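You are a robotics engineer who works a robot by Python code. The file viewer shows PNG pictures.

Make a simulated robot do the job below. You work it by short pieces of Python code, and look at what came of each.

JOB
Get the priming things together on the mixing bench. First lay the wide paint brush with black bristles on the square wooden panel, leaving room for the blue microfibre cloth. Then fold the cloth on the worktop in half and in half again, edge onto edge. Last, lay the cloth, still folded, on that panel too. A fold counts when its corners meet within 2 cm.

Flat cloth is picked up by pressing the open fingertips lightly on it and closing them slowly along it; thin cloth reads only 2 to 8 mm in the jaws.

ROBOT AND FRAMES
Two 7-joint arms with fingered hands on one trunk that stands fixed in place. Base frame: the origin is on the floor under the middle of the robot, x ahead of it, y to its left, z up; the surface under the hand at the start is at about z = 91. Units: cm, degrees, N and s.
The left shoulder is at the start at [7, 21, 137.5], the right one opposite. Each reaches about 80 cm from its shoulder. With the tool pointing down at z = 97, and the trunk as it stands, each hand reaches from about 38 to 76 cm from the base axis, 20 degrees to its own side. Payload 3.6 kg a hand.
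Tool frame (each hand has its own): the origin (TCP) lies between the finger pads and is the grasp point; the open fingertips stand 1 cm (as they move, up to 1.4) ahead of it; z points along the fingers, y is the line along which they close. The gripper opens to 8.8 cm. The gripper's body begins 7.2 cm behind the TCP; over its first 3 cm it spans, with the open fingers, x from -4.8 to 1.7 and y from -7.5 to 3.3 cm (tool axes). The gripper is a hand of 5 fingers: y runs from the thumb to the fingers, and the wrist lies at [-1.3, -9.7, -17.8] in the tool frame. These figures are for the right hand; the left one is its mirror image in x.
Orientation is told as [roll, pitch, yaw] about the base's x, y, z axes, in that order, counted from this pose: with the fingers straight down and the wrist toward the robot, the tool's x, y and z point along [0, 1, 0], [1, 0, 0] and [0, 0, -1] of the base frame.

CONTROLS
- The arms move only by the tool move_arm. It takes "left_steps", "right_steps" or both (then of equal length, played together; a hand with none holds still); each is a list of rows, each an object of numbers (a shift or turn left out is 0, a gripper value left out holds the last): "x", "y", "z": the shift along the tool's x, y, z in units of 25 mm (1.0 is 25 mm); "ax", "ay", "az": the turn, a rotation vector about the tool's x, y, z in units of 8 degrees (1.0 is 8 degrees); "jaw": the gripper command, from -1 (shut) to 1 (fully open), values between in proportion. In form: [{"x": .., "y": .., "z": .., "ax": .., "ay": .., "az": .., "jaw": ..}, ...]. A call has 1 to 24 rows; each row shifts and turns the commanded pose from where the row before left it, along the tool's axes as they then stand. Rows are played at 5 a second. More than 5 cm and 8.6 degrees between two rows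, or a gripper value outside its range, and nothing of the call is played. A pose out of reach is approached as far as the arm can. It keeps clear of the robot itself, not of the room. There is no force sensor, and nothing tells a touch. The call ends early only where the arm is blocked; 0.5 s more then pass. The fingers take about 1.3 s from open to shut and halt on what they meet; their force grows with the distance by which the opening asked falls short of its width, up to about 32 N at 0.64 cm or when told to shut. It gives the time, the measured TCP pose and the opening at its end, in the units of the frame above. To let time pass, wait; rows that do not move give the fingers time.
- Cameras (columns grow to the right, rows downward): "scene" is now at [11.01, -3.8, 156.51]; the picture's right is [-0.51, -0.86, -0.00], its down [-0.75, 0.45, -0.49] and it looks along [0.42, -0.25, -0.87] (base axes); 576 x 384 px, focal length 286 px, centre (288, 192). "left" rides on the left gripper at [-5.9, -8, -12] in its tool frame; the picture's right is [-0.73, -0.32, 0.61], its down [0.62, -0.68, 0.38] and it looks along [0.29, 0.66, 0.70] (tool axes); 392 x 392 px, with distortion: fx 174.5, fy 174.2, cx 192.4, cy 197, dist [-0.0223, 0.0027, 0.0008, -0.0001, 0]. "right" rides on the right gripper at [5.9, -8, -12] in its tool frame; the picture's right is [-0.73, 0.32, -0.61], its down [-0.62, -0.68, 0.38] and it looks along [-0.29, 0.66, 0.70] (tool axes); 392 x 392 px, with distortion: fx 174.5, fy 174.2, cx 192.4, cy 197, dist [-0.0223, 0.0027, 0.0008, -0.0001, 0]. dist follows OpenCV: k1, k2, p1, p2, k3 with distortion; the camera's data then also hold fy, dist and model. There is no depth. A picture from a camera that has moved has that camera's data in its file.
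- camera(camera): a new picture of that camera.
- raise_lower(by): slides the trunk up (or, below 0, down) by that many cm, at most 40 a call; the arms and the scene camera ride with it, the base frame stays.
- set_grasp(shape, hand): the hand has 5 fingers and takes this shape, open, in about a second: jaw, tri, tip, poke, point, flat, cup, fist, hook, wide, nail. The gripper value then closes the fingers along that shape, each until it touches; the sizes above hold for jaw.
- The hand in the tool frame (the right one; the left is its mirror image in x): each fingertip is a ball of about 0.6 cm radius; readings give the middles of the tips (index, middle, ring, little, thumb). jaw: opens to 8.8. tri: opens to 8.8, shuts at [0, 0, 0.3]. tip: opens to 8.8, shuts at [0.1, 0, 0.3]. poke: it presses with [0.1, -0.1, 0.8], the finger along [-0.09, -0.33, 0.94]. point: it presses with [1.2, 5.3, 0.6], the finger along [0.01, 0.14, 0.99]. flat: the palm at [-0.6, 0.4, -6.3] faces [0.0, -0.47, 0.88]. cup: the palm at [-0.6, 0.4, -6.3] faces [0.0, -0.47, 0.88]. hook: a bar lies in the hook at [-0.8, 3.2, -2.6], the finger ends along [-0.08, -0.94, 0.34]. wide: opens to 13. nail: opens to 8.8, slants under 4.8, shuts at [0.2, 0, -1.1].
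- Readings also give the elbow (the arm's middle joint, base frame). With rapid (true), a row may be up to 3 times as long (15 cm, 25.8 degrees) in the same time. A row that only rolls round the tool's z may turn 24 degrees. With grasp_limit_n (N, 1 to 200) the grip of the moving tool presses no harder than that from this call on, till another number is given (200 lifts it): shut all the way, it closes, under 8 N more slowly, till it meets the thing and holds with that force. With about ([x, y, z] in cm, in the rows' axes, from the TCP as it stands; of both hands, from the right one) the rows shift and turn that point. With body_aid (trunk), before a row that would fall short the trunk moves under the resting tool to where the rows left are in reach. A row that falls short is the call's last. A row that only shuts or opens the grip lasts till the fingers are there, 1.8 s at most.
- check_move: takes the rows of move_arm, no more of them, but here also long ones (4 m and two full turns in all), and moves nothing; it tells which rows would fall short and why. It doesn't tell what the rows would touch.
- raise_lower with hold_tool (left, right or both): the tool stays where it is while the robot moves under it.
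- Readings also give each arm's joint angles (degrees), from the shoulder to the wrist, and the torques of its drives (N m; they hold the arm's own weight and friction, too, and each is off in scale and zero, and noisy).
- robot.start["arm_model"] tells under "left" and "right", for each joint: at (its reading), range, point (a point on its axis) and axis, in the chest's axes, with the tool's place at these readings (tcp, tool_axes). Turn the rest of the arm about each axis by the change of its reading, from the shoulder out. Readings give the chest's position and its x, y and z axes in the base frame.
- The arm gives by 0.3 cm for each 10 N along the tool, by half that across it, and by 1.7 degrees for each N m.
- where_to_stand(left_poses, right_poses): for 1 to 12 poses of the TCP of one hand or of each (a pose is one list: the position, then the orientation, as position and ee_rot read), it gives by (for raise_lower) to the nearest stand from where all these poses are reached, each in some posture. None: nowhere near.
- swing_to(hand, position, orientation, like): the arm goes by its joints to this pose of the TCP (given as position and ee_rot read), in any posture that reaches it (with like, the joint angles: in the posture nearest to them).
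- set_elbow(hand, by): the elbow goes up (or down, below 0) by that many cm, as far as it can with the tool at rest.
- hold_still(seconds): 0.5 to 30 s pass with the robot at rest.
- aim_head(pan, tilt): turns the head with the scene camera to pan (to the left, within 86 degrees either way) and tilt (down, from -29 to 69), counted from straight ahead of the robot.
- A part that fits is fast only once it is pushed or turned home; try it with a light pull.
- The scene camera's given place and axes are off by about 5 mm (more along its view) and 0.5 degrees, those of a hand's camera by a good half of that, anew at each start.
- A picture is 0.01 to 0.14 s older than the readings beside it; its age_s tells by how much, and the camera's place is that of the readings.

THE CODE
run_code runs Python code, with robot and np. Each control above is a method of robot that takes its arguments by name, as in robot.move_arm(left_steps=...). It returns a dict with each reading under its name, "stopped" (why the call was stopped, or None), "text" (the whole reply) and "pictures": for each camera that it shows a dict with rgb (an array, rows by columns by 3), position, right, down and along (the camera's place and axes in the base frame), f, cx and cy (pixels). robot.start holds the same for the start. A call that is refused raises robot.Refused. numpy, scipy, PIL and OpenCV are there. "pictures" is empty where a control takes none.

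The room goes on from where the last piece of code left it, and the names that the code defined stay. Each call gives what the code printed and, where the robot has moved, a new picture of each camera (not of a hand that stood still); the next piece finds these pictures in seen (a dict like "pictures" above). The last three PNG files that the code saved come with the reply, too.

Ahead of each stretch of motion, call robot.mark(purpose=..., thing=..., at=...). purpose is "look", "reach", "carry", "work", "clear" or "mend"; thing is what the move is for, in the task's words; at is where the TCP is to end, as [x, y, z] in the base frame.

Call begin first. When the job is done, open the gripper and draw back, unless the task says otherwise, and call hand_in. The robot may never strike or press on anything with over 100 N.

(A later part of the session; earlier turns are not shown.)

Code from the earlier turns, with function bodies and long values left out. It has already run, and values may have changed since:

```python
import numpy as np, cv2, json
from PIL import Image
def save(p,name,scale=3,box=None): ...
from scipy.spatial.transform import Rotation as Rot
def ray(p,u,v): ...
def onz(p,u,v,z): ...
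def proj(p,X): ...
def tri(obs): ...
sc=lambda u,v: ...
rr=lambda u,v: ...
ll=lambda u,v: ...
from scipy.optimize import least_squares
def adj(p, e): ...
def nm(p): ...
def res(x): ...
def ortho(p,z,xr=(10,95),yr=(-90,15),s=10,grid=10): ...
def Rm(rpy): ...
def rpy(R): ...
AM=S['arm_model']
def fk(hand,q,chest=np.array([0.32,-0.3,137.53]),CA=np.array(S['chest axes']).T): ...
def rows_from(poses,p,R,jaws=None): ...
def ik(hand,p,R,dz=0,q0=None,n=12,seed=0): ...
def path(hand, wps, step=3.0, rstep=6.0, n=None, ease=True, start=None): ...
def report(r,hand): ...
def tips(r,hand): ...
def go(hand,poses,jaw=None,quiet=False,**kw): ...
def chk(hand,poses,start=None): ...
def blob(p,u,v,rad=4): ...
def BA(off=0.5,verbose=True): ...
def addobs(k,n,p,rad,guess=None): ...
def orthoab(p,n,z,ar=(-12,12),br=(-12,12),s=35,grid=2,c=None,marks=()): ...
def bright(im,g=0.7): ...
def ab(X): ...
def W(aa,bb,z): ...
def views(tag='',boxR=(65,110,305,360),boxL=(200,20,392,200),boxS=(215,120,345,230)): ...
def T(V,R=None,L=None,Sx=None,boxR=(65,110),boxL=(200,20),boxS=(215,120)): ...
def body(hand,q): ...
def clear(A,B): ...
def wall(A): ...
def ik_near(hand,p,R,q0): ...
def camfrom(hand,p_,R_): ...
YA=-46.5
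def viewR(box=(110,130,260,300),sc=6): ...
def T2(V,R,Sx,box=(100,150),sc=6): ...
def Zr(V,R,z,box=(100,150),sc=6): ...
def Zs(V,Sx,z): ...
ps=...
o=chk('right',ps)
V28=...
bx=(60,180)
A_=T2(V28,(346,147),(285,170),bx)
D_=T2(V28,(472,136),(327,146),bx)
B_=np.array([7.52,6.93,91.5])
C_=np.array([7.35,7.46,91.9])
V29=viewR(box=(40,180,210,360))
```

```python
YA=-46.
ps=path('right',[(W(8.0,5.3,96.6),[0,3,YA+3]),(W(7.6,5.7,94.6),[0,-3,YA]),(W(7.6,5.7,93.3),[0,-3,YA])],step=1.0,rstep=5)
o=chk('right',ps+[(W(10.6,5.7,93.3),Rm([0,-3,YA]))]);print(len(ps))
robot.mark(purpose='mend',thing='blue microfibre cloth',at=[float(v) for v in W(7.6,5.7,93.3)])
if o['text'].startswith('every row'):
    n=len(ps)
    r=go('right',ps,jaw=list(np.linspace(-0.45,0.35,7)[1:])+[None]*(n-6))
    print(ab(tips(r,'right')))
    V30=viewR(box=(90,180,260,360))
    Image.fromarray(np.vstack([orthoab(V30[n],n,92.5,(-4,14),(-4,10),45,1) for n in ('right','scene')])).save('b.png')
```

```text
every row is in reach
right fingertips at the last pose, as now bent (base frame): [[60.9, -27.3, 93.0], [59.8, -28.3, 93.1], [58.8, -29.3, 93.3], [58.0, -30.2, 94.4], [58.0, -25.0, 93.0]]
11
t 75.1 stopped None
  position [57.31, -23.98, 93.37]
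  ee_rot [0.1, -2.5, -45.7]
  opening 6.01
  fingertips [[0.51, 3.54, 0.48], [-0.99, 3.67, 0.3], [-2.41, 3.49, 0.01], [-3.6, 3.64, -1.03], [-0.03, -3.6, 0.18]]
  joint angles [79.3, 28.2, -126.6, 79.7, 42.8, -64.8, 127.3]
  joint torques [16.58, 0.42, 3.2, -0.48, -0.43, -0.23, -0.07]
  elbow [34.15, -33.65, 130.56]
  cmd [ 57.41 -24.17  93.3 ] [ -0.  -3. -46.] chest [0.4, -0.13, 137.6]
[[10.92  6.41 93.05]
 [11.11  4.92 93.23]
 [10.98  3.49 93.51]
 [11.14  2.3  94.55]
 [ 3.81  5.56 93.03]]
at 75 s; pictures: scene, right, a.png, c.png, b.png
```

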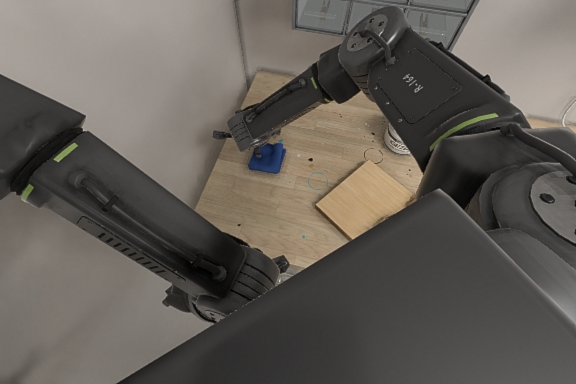

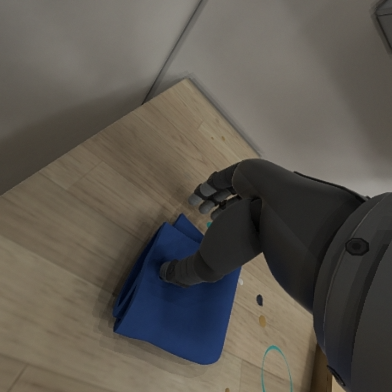

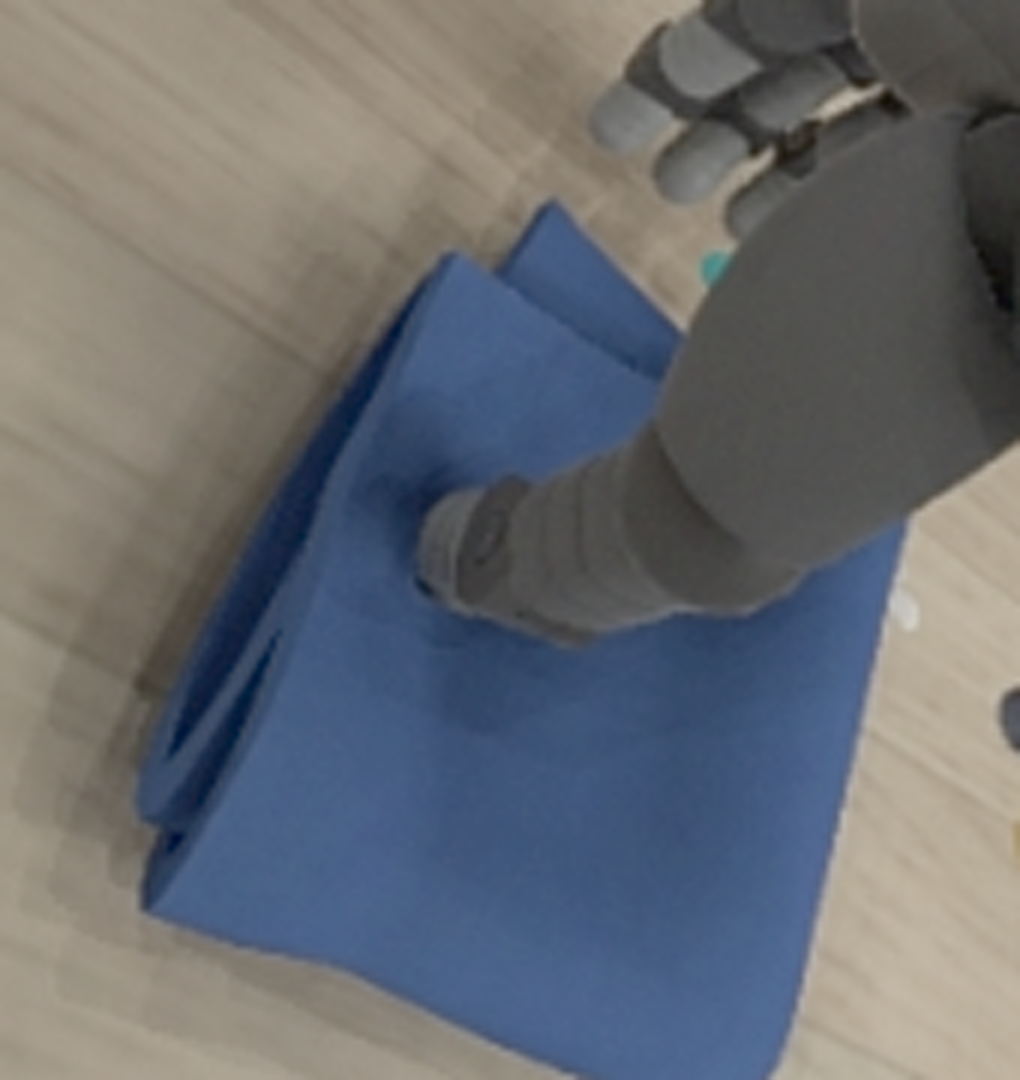

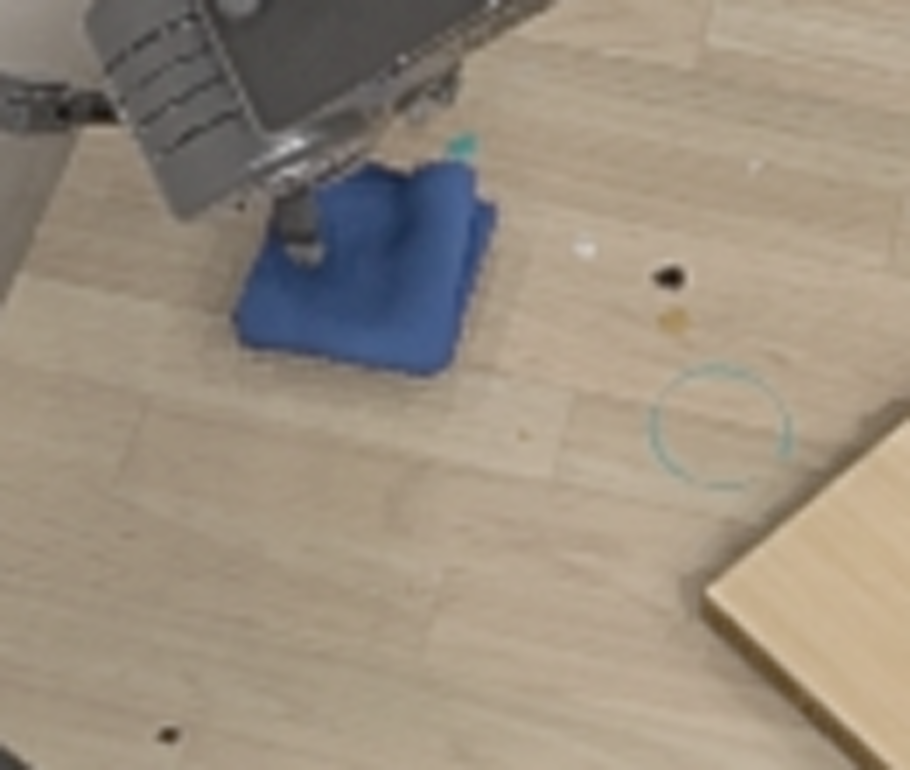

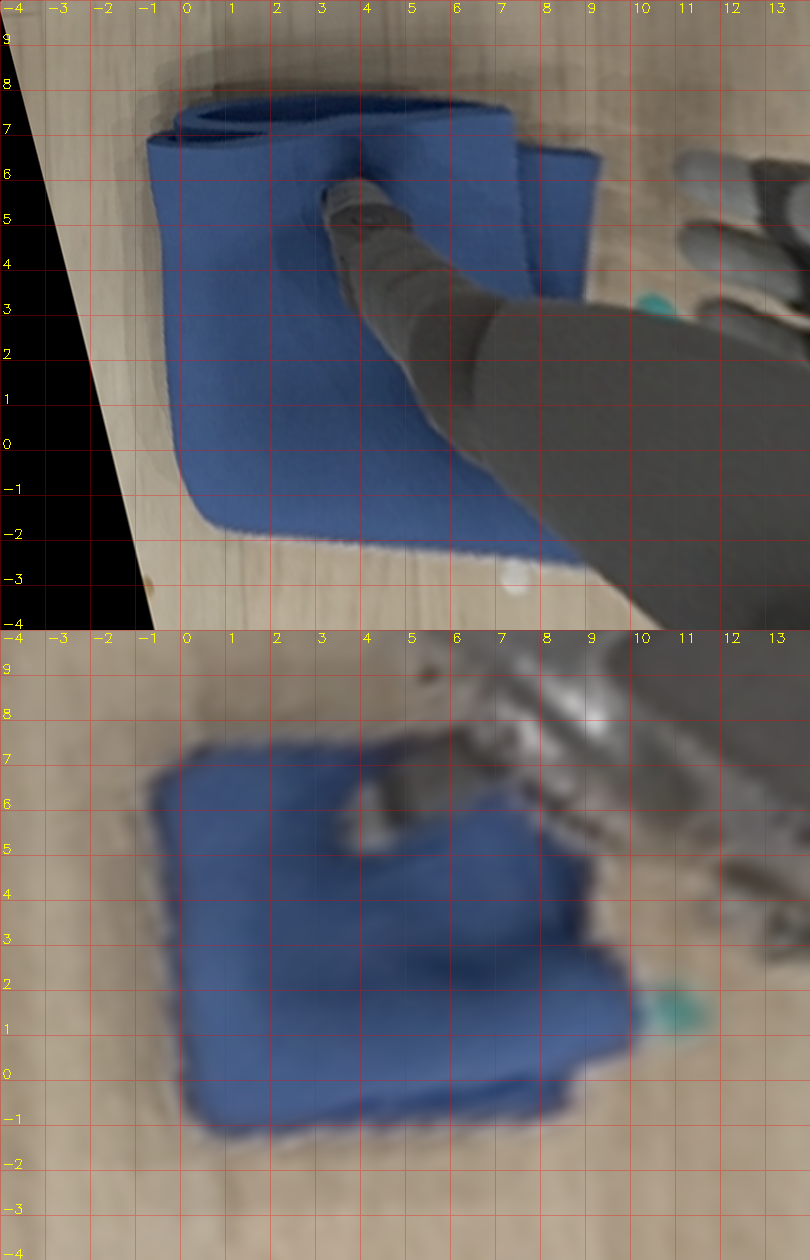

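```python
r=go('right',path('right',[(W(9.1,5.75,93.25),[0,-3,YA])],n=6,ease=False))
print(ab(tips(r,'right')))
V31=viewR(box=(90,180,260,360))
Image.fromarray(np.vstack([orthoab(V31[n],n,92.5,(-4,14),(-4,10),45,1) for n in ('right','scene')])).save('b.png')
```

```text
t 76.7 stopped None
  position [58.33, -25.12, 93.21]
  ee_rot [0.0, -2.8, -45.9]
  opening 6.2
  fingertips [[0.51, 3.54, 0.48], [-0.99, 3.67, 0.3], [-2.41, 3.49, 0.01], [-3.6, 3.64, -1.03], [0.02, -3.62, 0.33]]
  joint angles [77.5, 29.2, -123.5, 76.7, 42.0, -64.1, 123.8]
  joint torques [17.06, 0.54, 3.11, -1.35, -0.57, -0.24, -0.03]
  elbow [33.92, -33.77, 129.86]
  cmd [ 58.45 -25.25  93.25] [ -0.  -3. -46.] chest [0.38, -0.13, 137.6]
[[12.46  6.4  92.9 ]
 [12.64  4.91 93.09]
 [12.5   3.48 93.37]
 [12.65  2.29 94.42]
 [ 5.32  5.62 92.7 ]]
at 77 s; pictures: scene, right, a.png, c.png, b.png
```

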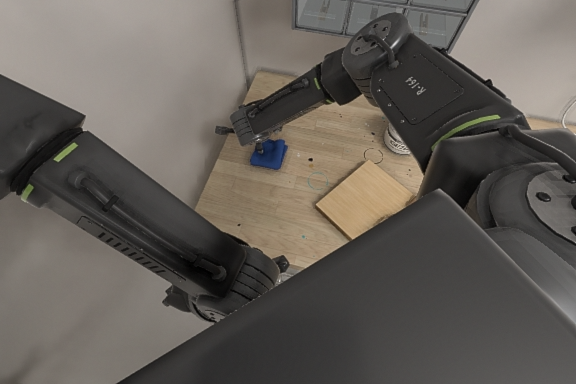

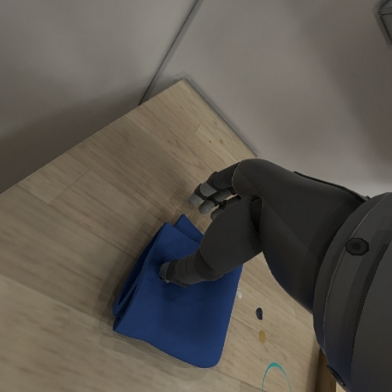

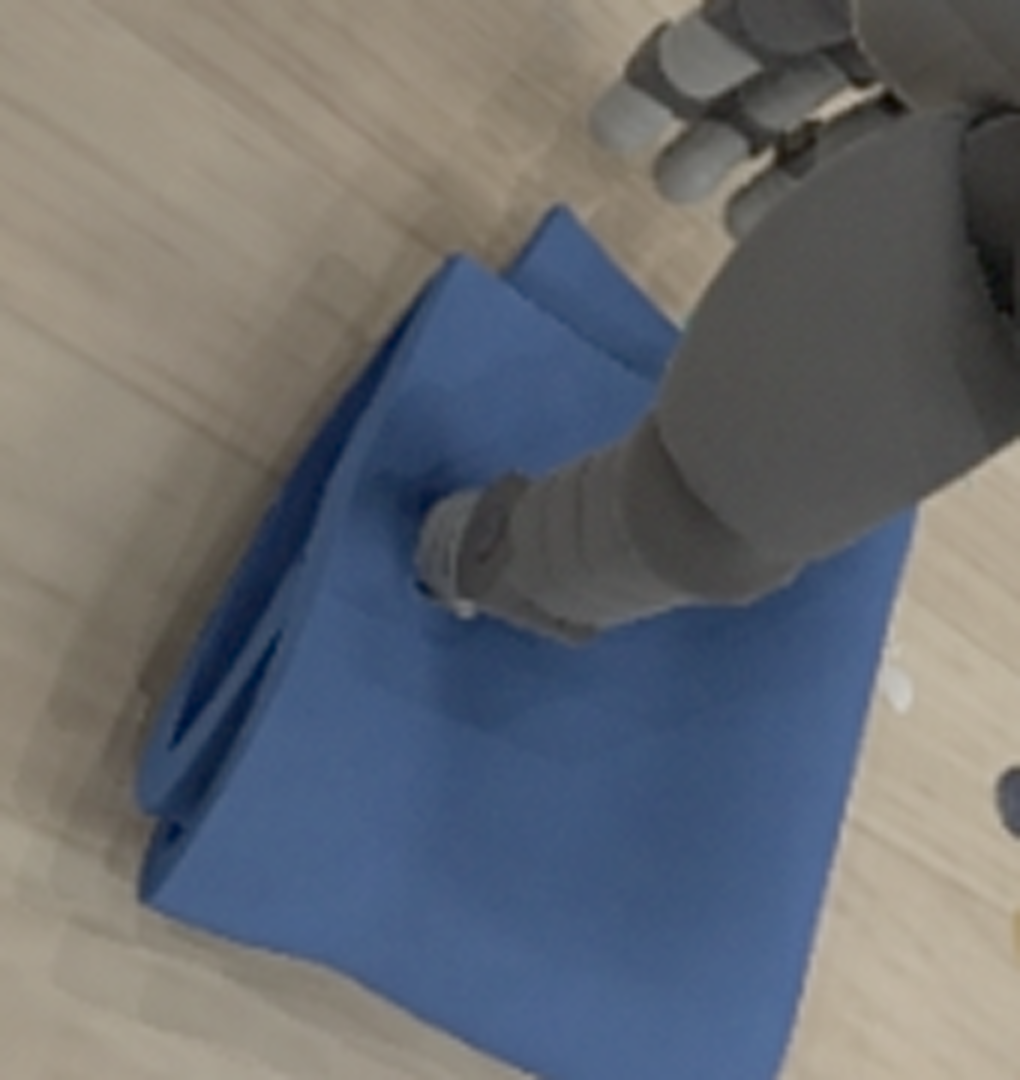

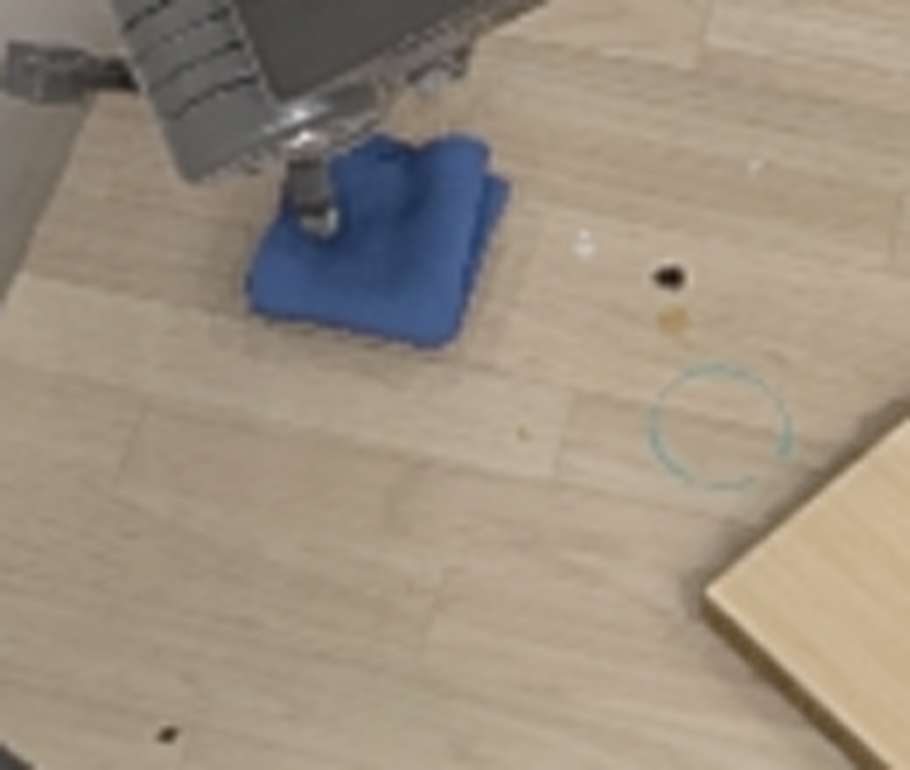

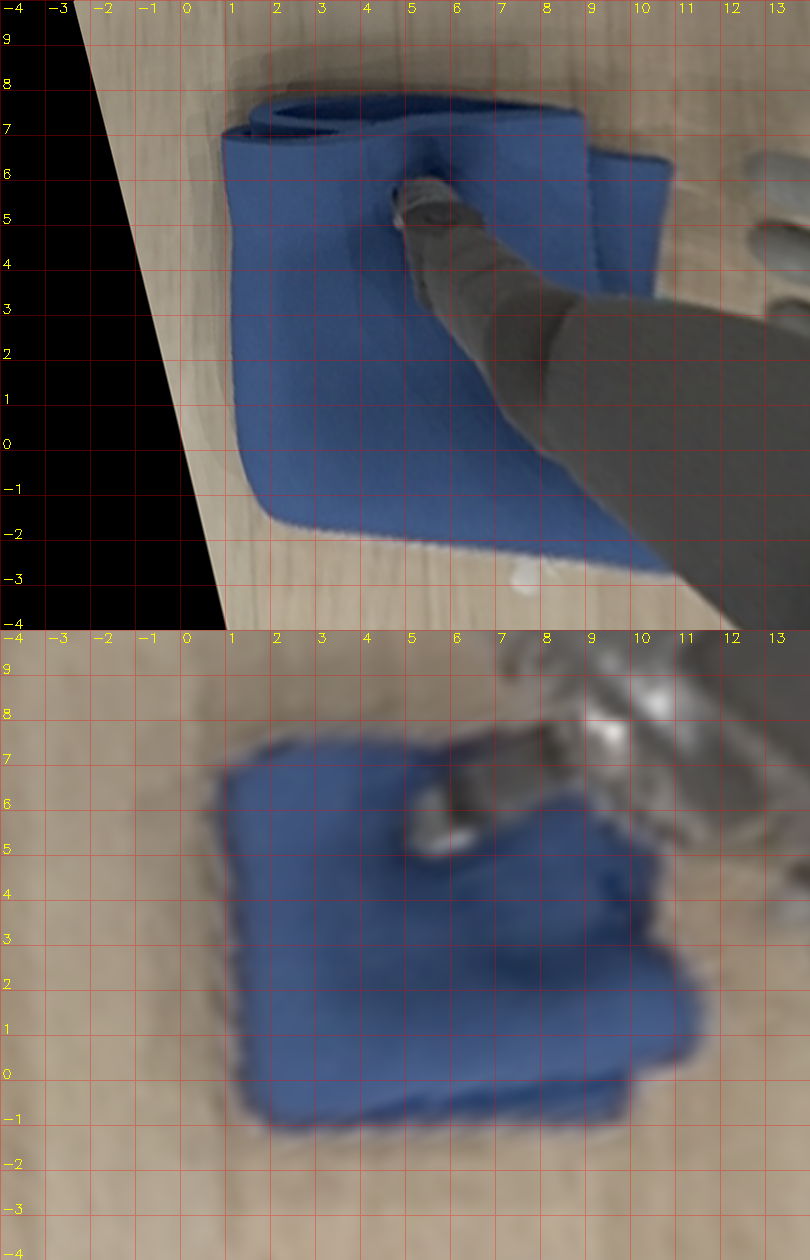

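```python
def margin(hand,q):
    lo,hi=np.array(AM[hand]['range']).T;return np.min(np.r_[q-lo,hi-q])
def best(p,R,q0):
    m=AM['right'];lo,hi=np.array(m['range']).T
    def f(q):
        P,RR,_=fk('right',q)
        return np.r_[P-p,20*Rot.from_matrix(RR@R.T).as_rotvec(),0.05*((q-(lo+hi)/2)/((hi-lo)/2))**5,0.0003*(q-q0)]
    s=least_squares(f,np.clip(q0,lo+.1,hi-.1),bounds=(lo,hi),max_nfev=80)
    return round(np.linalg.norm(s.fun[:6]),2),round(margin('right',s.x)),s.x.round(),fk('right',s.x)[2][3].round()
qc=np.array(r['right_joint angles'])
for yw in (-46,-38,-30):
    for pt in (-10,-20,-28): print('clamp',yw,pt,best(W(0.8,4.6,98.3),Rm([0,pt,yw]),qc))
qe=np.array([74,32,-109,53,104,-65,55.])
for yw in (-30,-10,10):
    for xy in ((42,-20),(46,-22)):
        for z in (106,99):
            print('lay',yw,xy,z,best(np.array([*xy,z]),Rm([0,68,yw]),qe))
        print('  nose',best(np.array([xy[0]+1,xy[1],93]),Rm([0,-25,yw]),np.array([40,60,-70,110,0,-40,60.])))
```

```text
clamp -46 -10 (np.float64(0.0), 3, array([  92.,   21., -139.,   99.,   46.,  -78.,  147.]), array([ 37., -30., 136.]))
clamp -46 -20 (np.float64(0.6), 0, array([  93.,   12., -147.,   97.,   46.,  -81.,  156.]), array([ 38., -26., 136.]))
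clamp -46 -28 (np.float64(3.13), 0, array([  92.,   12., -147.,   95.,   45.,  -81.,  155.]), array([ 38., -26., 136.]))
clamp -38 -10 (np.float64(0.0), 4, array([  89.,   26., -136.,  102.,   36.,  -77.,  140.]), array([ 36., -33., 135.]))
clamp -38 -20 (np.float64(0.28), 0, array([  92.,   15., -147.,  101.,   36.,  -81.,  154.]), array([ 37., -28., 136.]))
clamp -38 -28 (np.float64(2.75), 0, array([  91.,   15., -147.,   99.,   34.,  -81.,  153.]), array([ 37., -28., 136.]))
clamp -30 -10 (np.float64(0.0), 5, array([  85.,   33., -129.,  104.,   27.,  -76.,  131.]), array([ 34., -36., 133.]))
clamp -30 -20 (np.float64(0.0), 0, array([  91.,   21., -145.,  105.,   26.,  -81.,  149.]), array([ 36., -30., 135.]))
clamp -30 -28 (np.float64(2.2), 0, array([  90.,   20., -147.,  103.,   23.,  -81.,  151.]), array([ 37., -30., 135.]))
lay -30 (42, -20) 106 (np.float64(0.0), 8, array([  92.,   43., -124.,   83.,  126.,  -73.,   55.]), array([ 31., -40., 137.]))
lay -30 (42, -20) 99 (np.float64(0.0), 10, array([  80.,   40., -119.,   74.,  122.,  -71.,   51.]), array([ 32., -39., 132.]))
  nose (np.float64(0.0), 12, array([-10.,  19., -33., 109., -49., -69.,  79.]), array([  5., -30., 108.]))
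lay -30 (46, -22) 106 (np.float64(0.0), 4, array([  92.,   38., -128.,   69.,  132.,  -77.,   46.]), array([ 33., -38., 137.]))
lay -30 (46, -22) 99 (np.float64(0.0), 6, array([  80.,   34., -122.,   58.,  129.,  -75.,   41.]), array([ 33., -36., 131.]))
  nose (np.float64(0.0), 11, array([ -1.,  24., -36., 104., -42., -70.,  81.]), array([  9., -32., 109.]))
lay -10 (42, -20) 106 (np.float64(0.0), 4, array([  96.,   33., -132.,   79.,  128.,  -77.,   38.]), array([ 34., -36., 138.]))
lay -10 (42, -20) 99 (np.float64(0.0), 7, array([  84.,   31., -127.,   69.,  123.,  -74.,   35.]), array([ 34., -35., 133.]))
  nose (np.float64(0.0), 18, array([  2.,  44., -54., 113., -38., -63.,  90.]), array([ 10., -41., 114.]))
lay -10 (46, -22) 106 (np.float64(0.0), 0, array([  94.,   28., -135.,   64.,  134.,  -81.,   29.]), array([ 35., -34., 138.]))
lay -10 (46, -22) 99 (np.float64(0.0), 1, array([  82.,   24., -130.,   52.,  130.,  -80.,   25.]), array([ 35., -32., 132.]))
  nose (np.float64(0.0), 23, array([  9.,  45., -54., 107., -33., -58.,  90.]), array([ 12., -41., 115.]))
lay 10 (42, -20) 106 (np.float64(0.0), 3, array([  98.,   25., -137.,   77.,  127.,  -78.,   24.]), array([ 36., -32., 139.]))
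lay 10 (42, -20) 99 (np.float64(0.0), 5, array([  86.,   23., -133.,   67.,  121.,  -76.,   22.]), array([ 36., -31., 133.]))
  nose (np.float64(0.0), 32, array([ 11.,  56., -64., 112., -38., -43.,  95.]), array([ 12., -45., 119.]))
lay 10 (46, -22) 106 (np.float64(0.0), 0, array([  97.,   20., -143.,   63.,  134.,  -81.,   13.]), array([ 37., -30., 139.]))
lay 10 (46, -22) 99 (np.float64(0.0), 0, array([  83.,   18., -135.,   50.,  127.,  -81.,   11.]), array([ 37., -28., 132.]))
  nose (np.float64(0.0), 38, array([ 14.,  55., -60., 106., -34., -36.,  92.]), array([ 13., -45., 119.]))
at 77 s; pictures: none, as the robot has not moved
```

```python
def bytip(aa,bb,z,pitch,yaw,ty,tx=0.5,tz=0.35):
    R=Rm([0,pitch,yaw]);return (W(aa,bb,z)-R@np.array([tx,ty,tz]),R)
YA=-38.
w1=bytip(12.6,6.3,93.2,12,-43,3.4);w2=bytip(12.0,6.2,91.9,30,YA,2.85);w3=bytip(10.05,6.1,91.82,30,YA,2.85)
ps=path('right',[w1,w2],step=1.0,rstep=5)
n=len(ps);ps+=path('right',[w3],step=0.5,start=ps[-1])
o=chk('right',ps);print(n,len(ps))
robot.mark(purpose='mend',thing='blue microfibre cloth',at=[float(v) for v in w3[0]])
if o['text'].startswith('every row'):
    r=go('right',ps[:n],jaw=[None,None]+list(np.linspace(0.35,0.0,5)[1:])+[None]*(n-6))
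    print(ab(tips(r,'right')))
    V32=viewR(box=(90,170,260,350))
    Image.fromarray(np.vstack([orthoab(V32[k],k,92.5,(-4,14),(-4,10),45,1,marks=tips(r,'right')) for k in ('right','scene')])).save('b.png')
```

```text
every row is in reach
right fingertips at the last pose, as now bent (base frame): [[59.7, -26.0, 91.4], [58.9, -27.2, 91.5], [58.0, -28.4, 91.8], [57.9, -29.7, 92.7], [54.6, -22.6, 95.1]]
9 14
t 78.9 stopped None
  position [58.58, -25.96, 93.67]
  ee_rot [0.0, 30.2, -38.0]
  opening 4.36
  fingertips [[0.51, 2.76, 0.42], [-0.92, 2.79, 0.3], [-2.31, 2.79, -0.02], [-3.61, 3.03, -1.09], [-0.05, -2.77, 0.27]]
  joint angles [73.0, 30.2, -108.6, 51.5, 88.0, -56.3, 64.2]
  joint torques [18.71, 0.39, 3.52, -1.17, -0.07, -0.02, -0.04]
  elbow [33.25, -33.79, 128.62]
  cmd [ 58.61 -26.1   93.63] [  0.  30. -38.] chest [0.51, -0.21, 137.63]
[[11.76  6.26 91.92]
 [12.1   4.87 92.01]
 [12.51  3.53 92.28]
 [13.47  2.38 93.09]
 [ 7.23  4.88 94.83]]
at 79 s; pictures: scene, right, a.png, c.png, b.png
```

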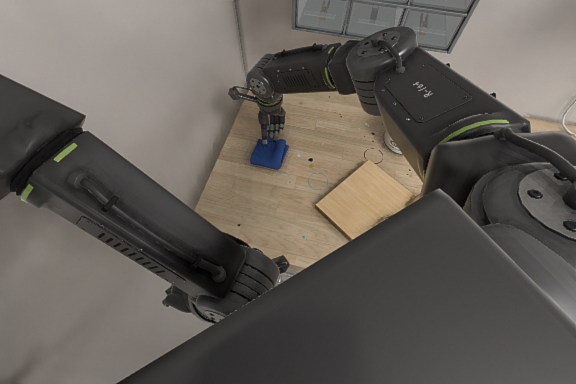

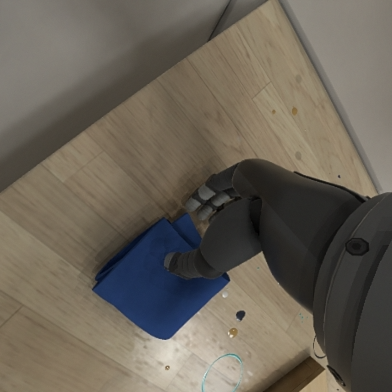

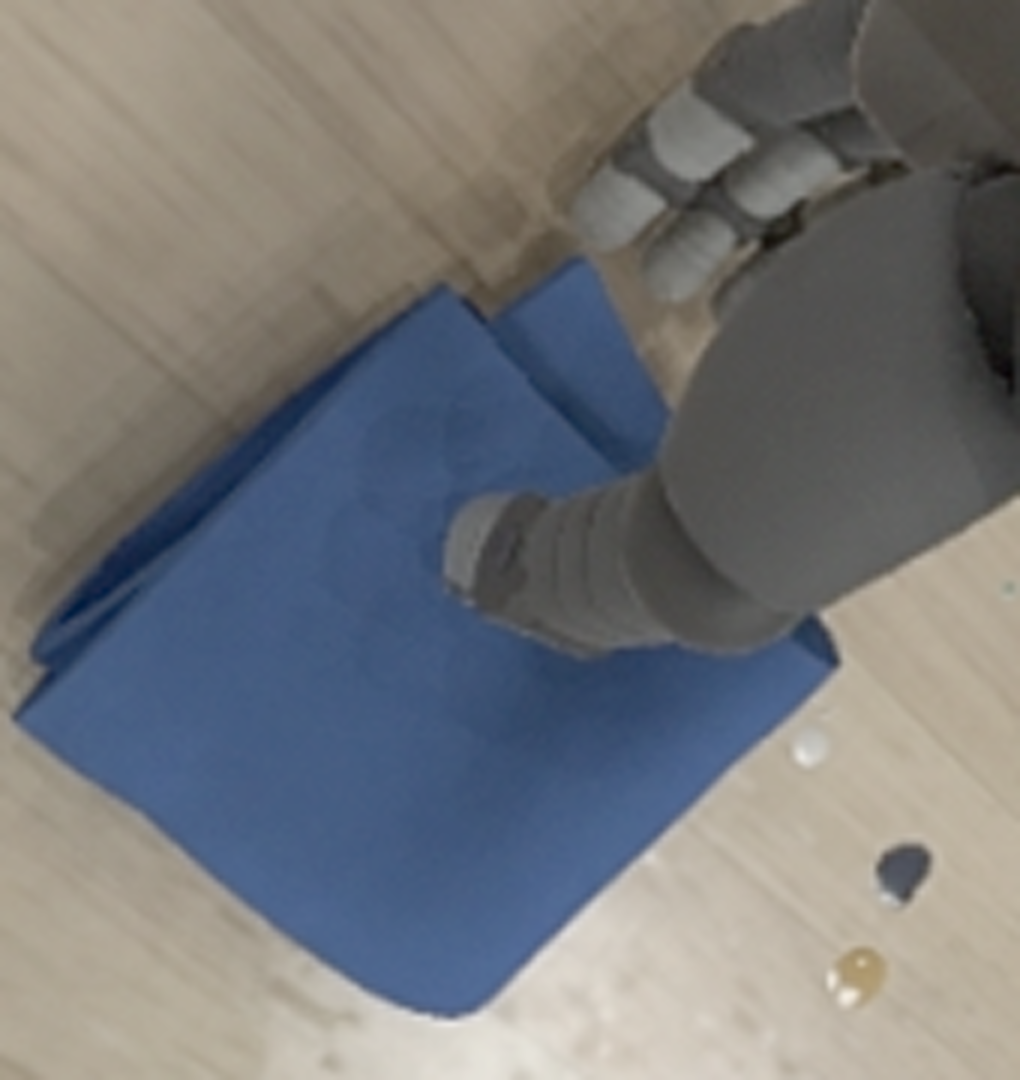

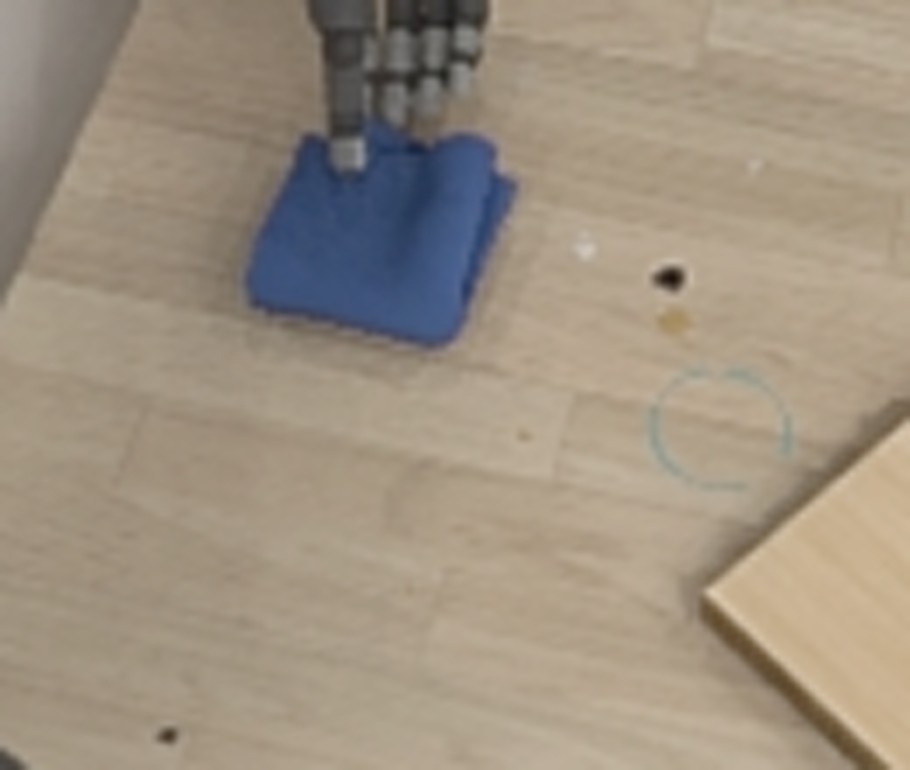

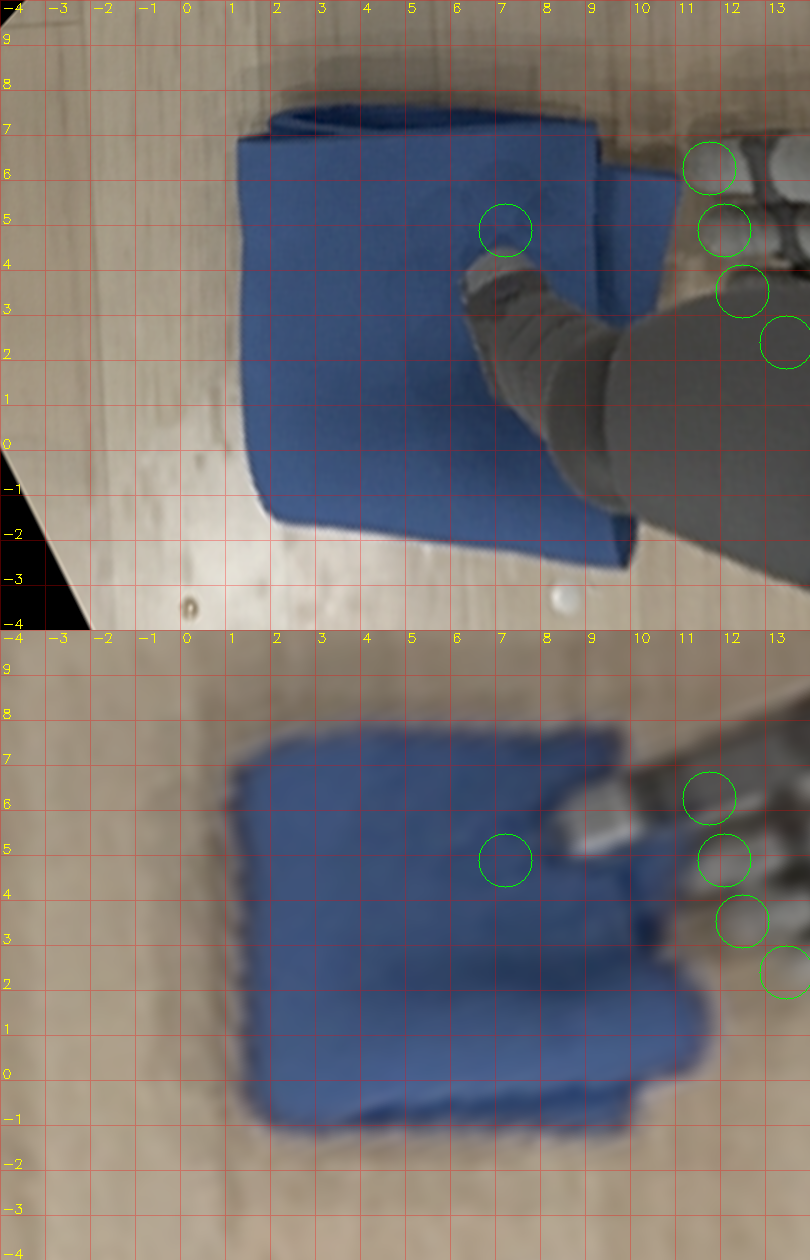

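```python
YA=-41.
w3=bytip(10.45,5.35,91.8,30,YA,2.8);w4=bytip(10.2,5.35,92.8,31,YA,2.8);w5=bytip(9.0,5.4,94.2,31,YA,2.8)
ps=path('right',[bytip(11.8,5.6,91.82,30,-40,2.8),w3],step=0.5,ease=False)
ps+=path('right',[w4,w5],step=0.5,start=ps[-1],ease=False)
r=go('right',ps)
print(ab(tips(r,'right')))
def look2(box=(90,170,260,350),z=92.5):
    V=viewR(box=box)
    Image.fromarray(np.vstack([orthoab(V[k],k,z,(-4,14),(-4,10),45,1) for k in ('right','scene')])).save('b.png');return V
V33=look2()
```

```text
t 81.4 stopped None
  position [56.0, -24.09, 95.95]
  ee_rot [0.0, 31.0, -41.1]
  opening 4.36
  fingertips [[0.51, 2.76, 0.42], [-0.92, 2.79, 0.3], [-2.31, 2.79, -0.02], [-3.61, 3.03, -1.09], [0.03, -2.92, 0.31]]
  joint angles [78.2, 35.6, -112.1, 67.1, 85.1, -58.0, 77.5]
  joint torques [19.18, 0.05, 3.82, -1.15, -0.05, -0.02, -0.06]
  elbow [33.03, -36.61, 131.17]
  cmd [ 56.12 -24.33  95.94] [  0.  31. -41.] chest [0.37, -0.16, 137.55]
[[ 8.67  5.47 94.17]
 [ 8.93  4.06 94.26]
 [ 9.27  2.7  94.53]
 [10.18  1.5  95.32]
 [ 3.95  4.4  97.19]]
at 81 s; pictures: scene, right, a.png, c.png, b.png
```

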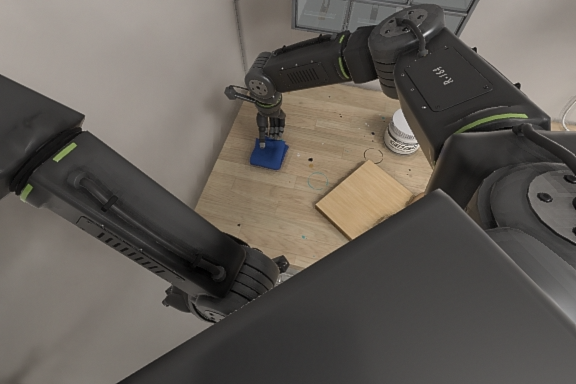

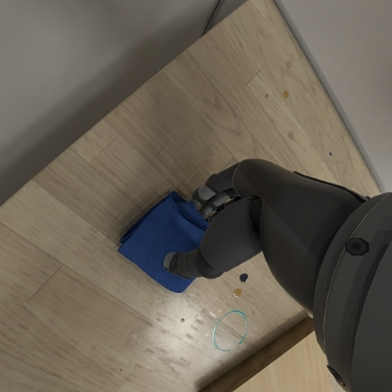

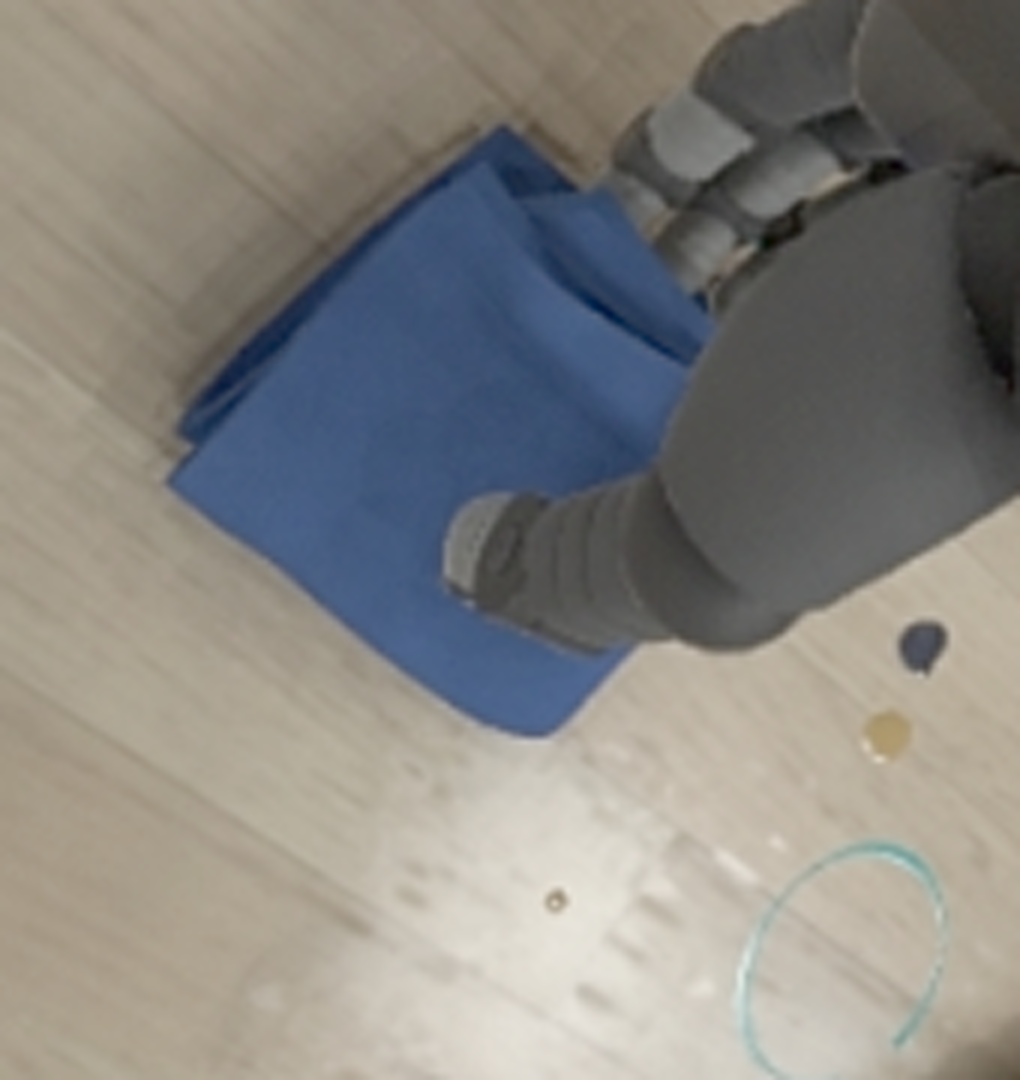

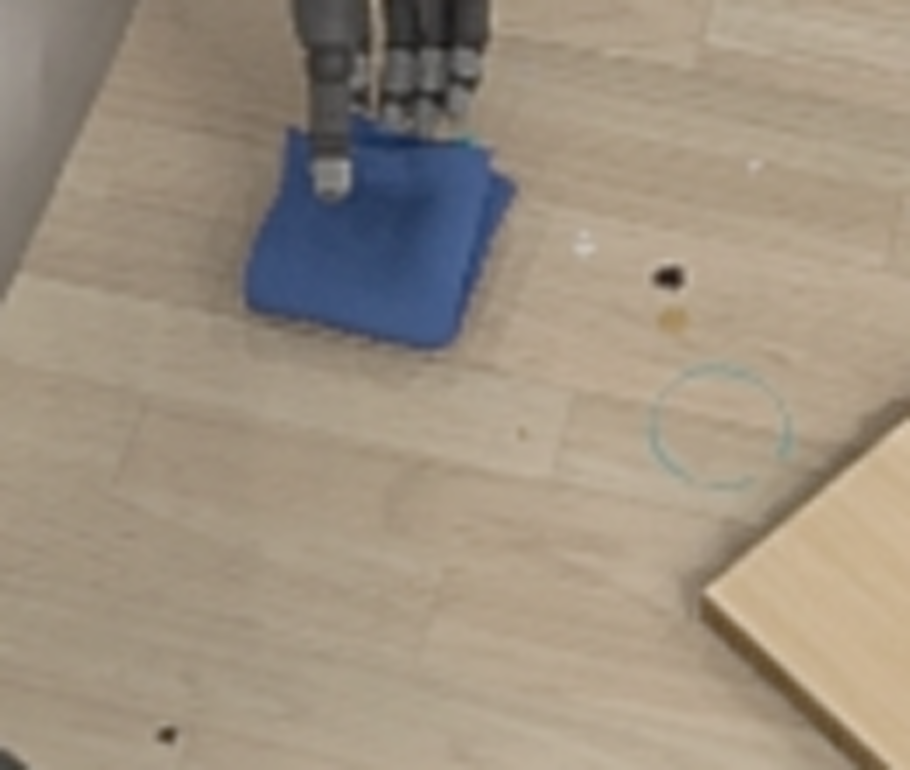

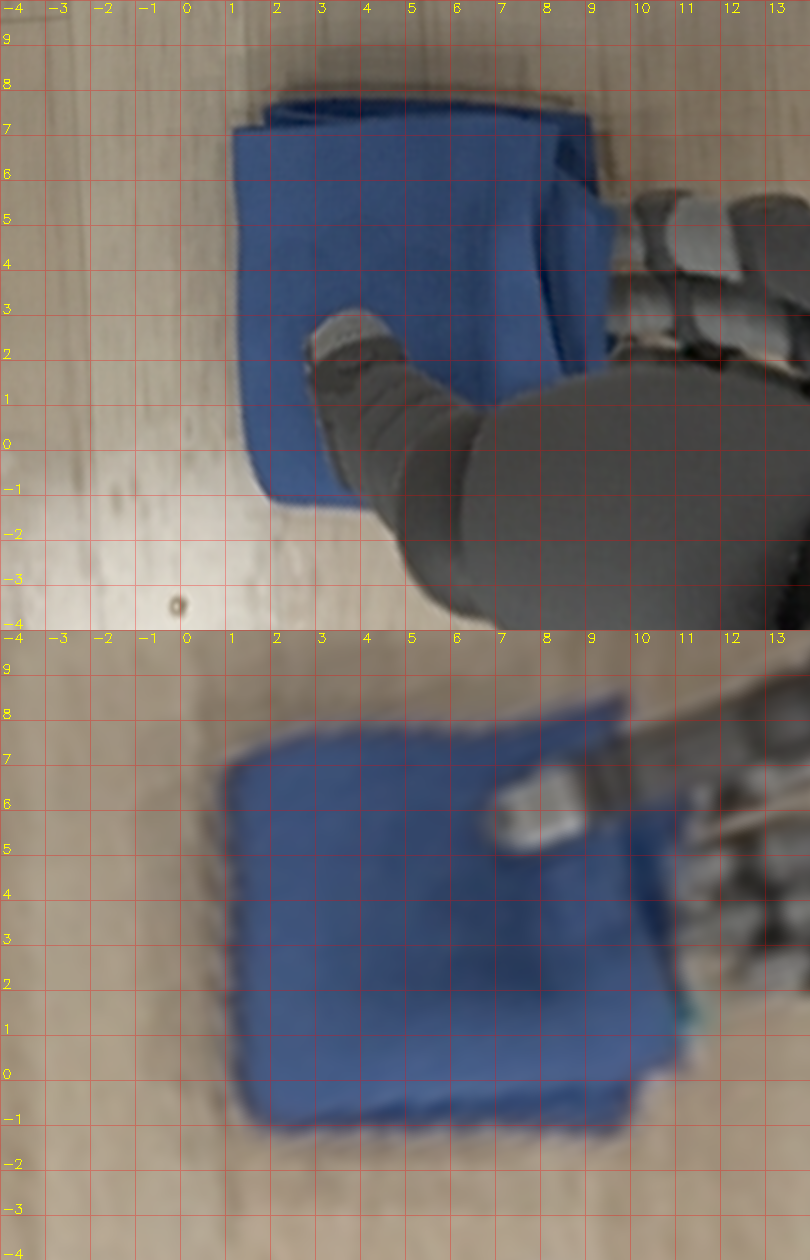

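```python
ps=path('right',[bytip(7.8,5.4,95.9,28,YA,2.7),bytip(5.4,5.4,97.8,17,YA,2.4)],step=0.6,rstep=3)
r=go('right',ps,jaw=-0.2)
print(ab(tips(r,'right')))
V34=look2(box=(100,140,270,320))
```

```text
t 83.8 stopped None
  position [53.6, -21.56, 99.07]
  ee_rot [0.2, 17.0, -40.9]
  opening 3.58
  fingertips [[0.5, 2.51, 0.26], [-0.94, 2.44, 0.37], [-2.33, 2.37, 0.03], [-3.64, 2.56, -0.96], [0.02, -2.5, 0.28]]
  joint angles [84.8, 38.9, -117.3, 90.4, 62.4, -63.1, 106.0]
  joint torques [17.16, 0.31, 4.38, -0.12, -0.25, -0.03, -0.01]
  elbow [32.14, -38.54, 133.92]
  cmd [ 53.74 -21.67  98.84] [  0.  17. -41.] chest [0.37, -0.14, 137.56]
[[ 5.36  5.39 98.09]
 [ 5.44  3.94 98.  ]
 [ 5.65  2.57 98.34]
 [ 6.28  1.33 99.23]
 [ 0.66  4.3  99.53]]
at 84 s; pictures: scene, right, a.png, c.png, b.png
```

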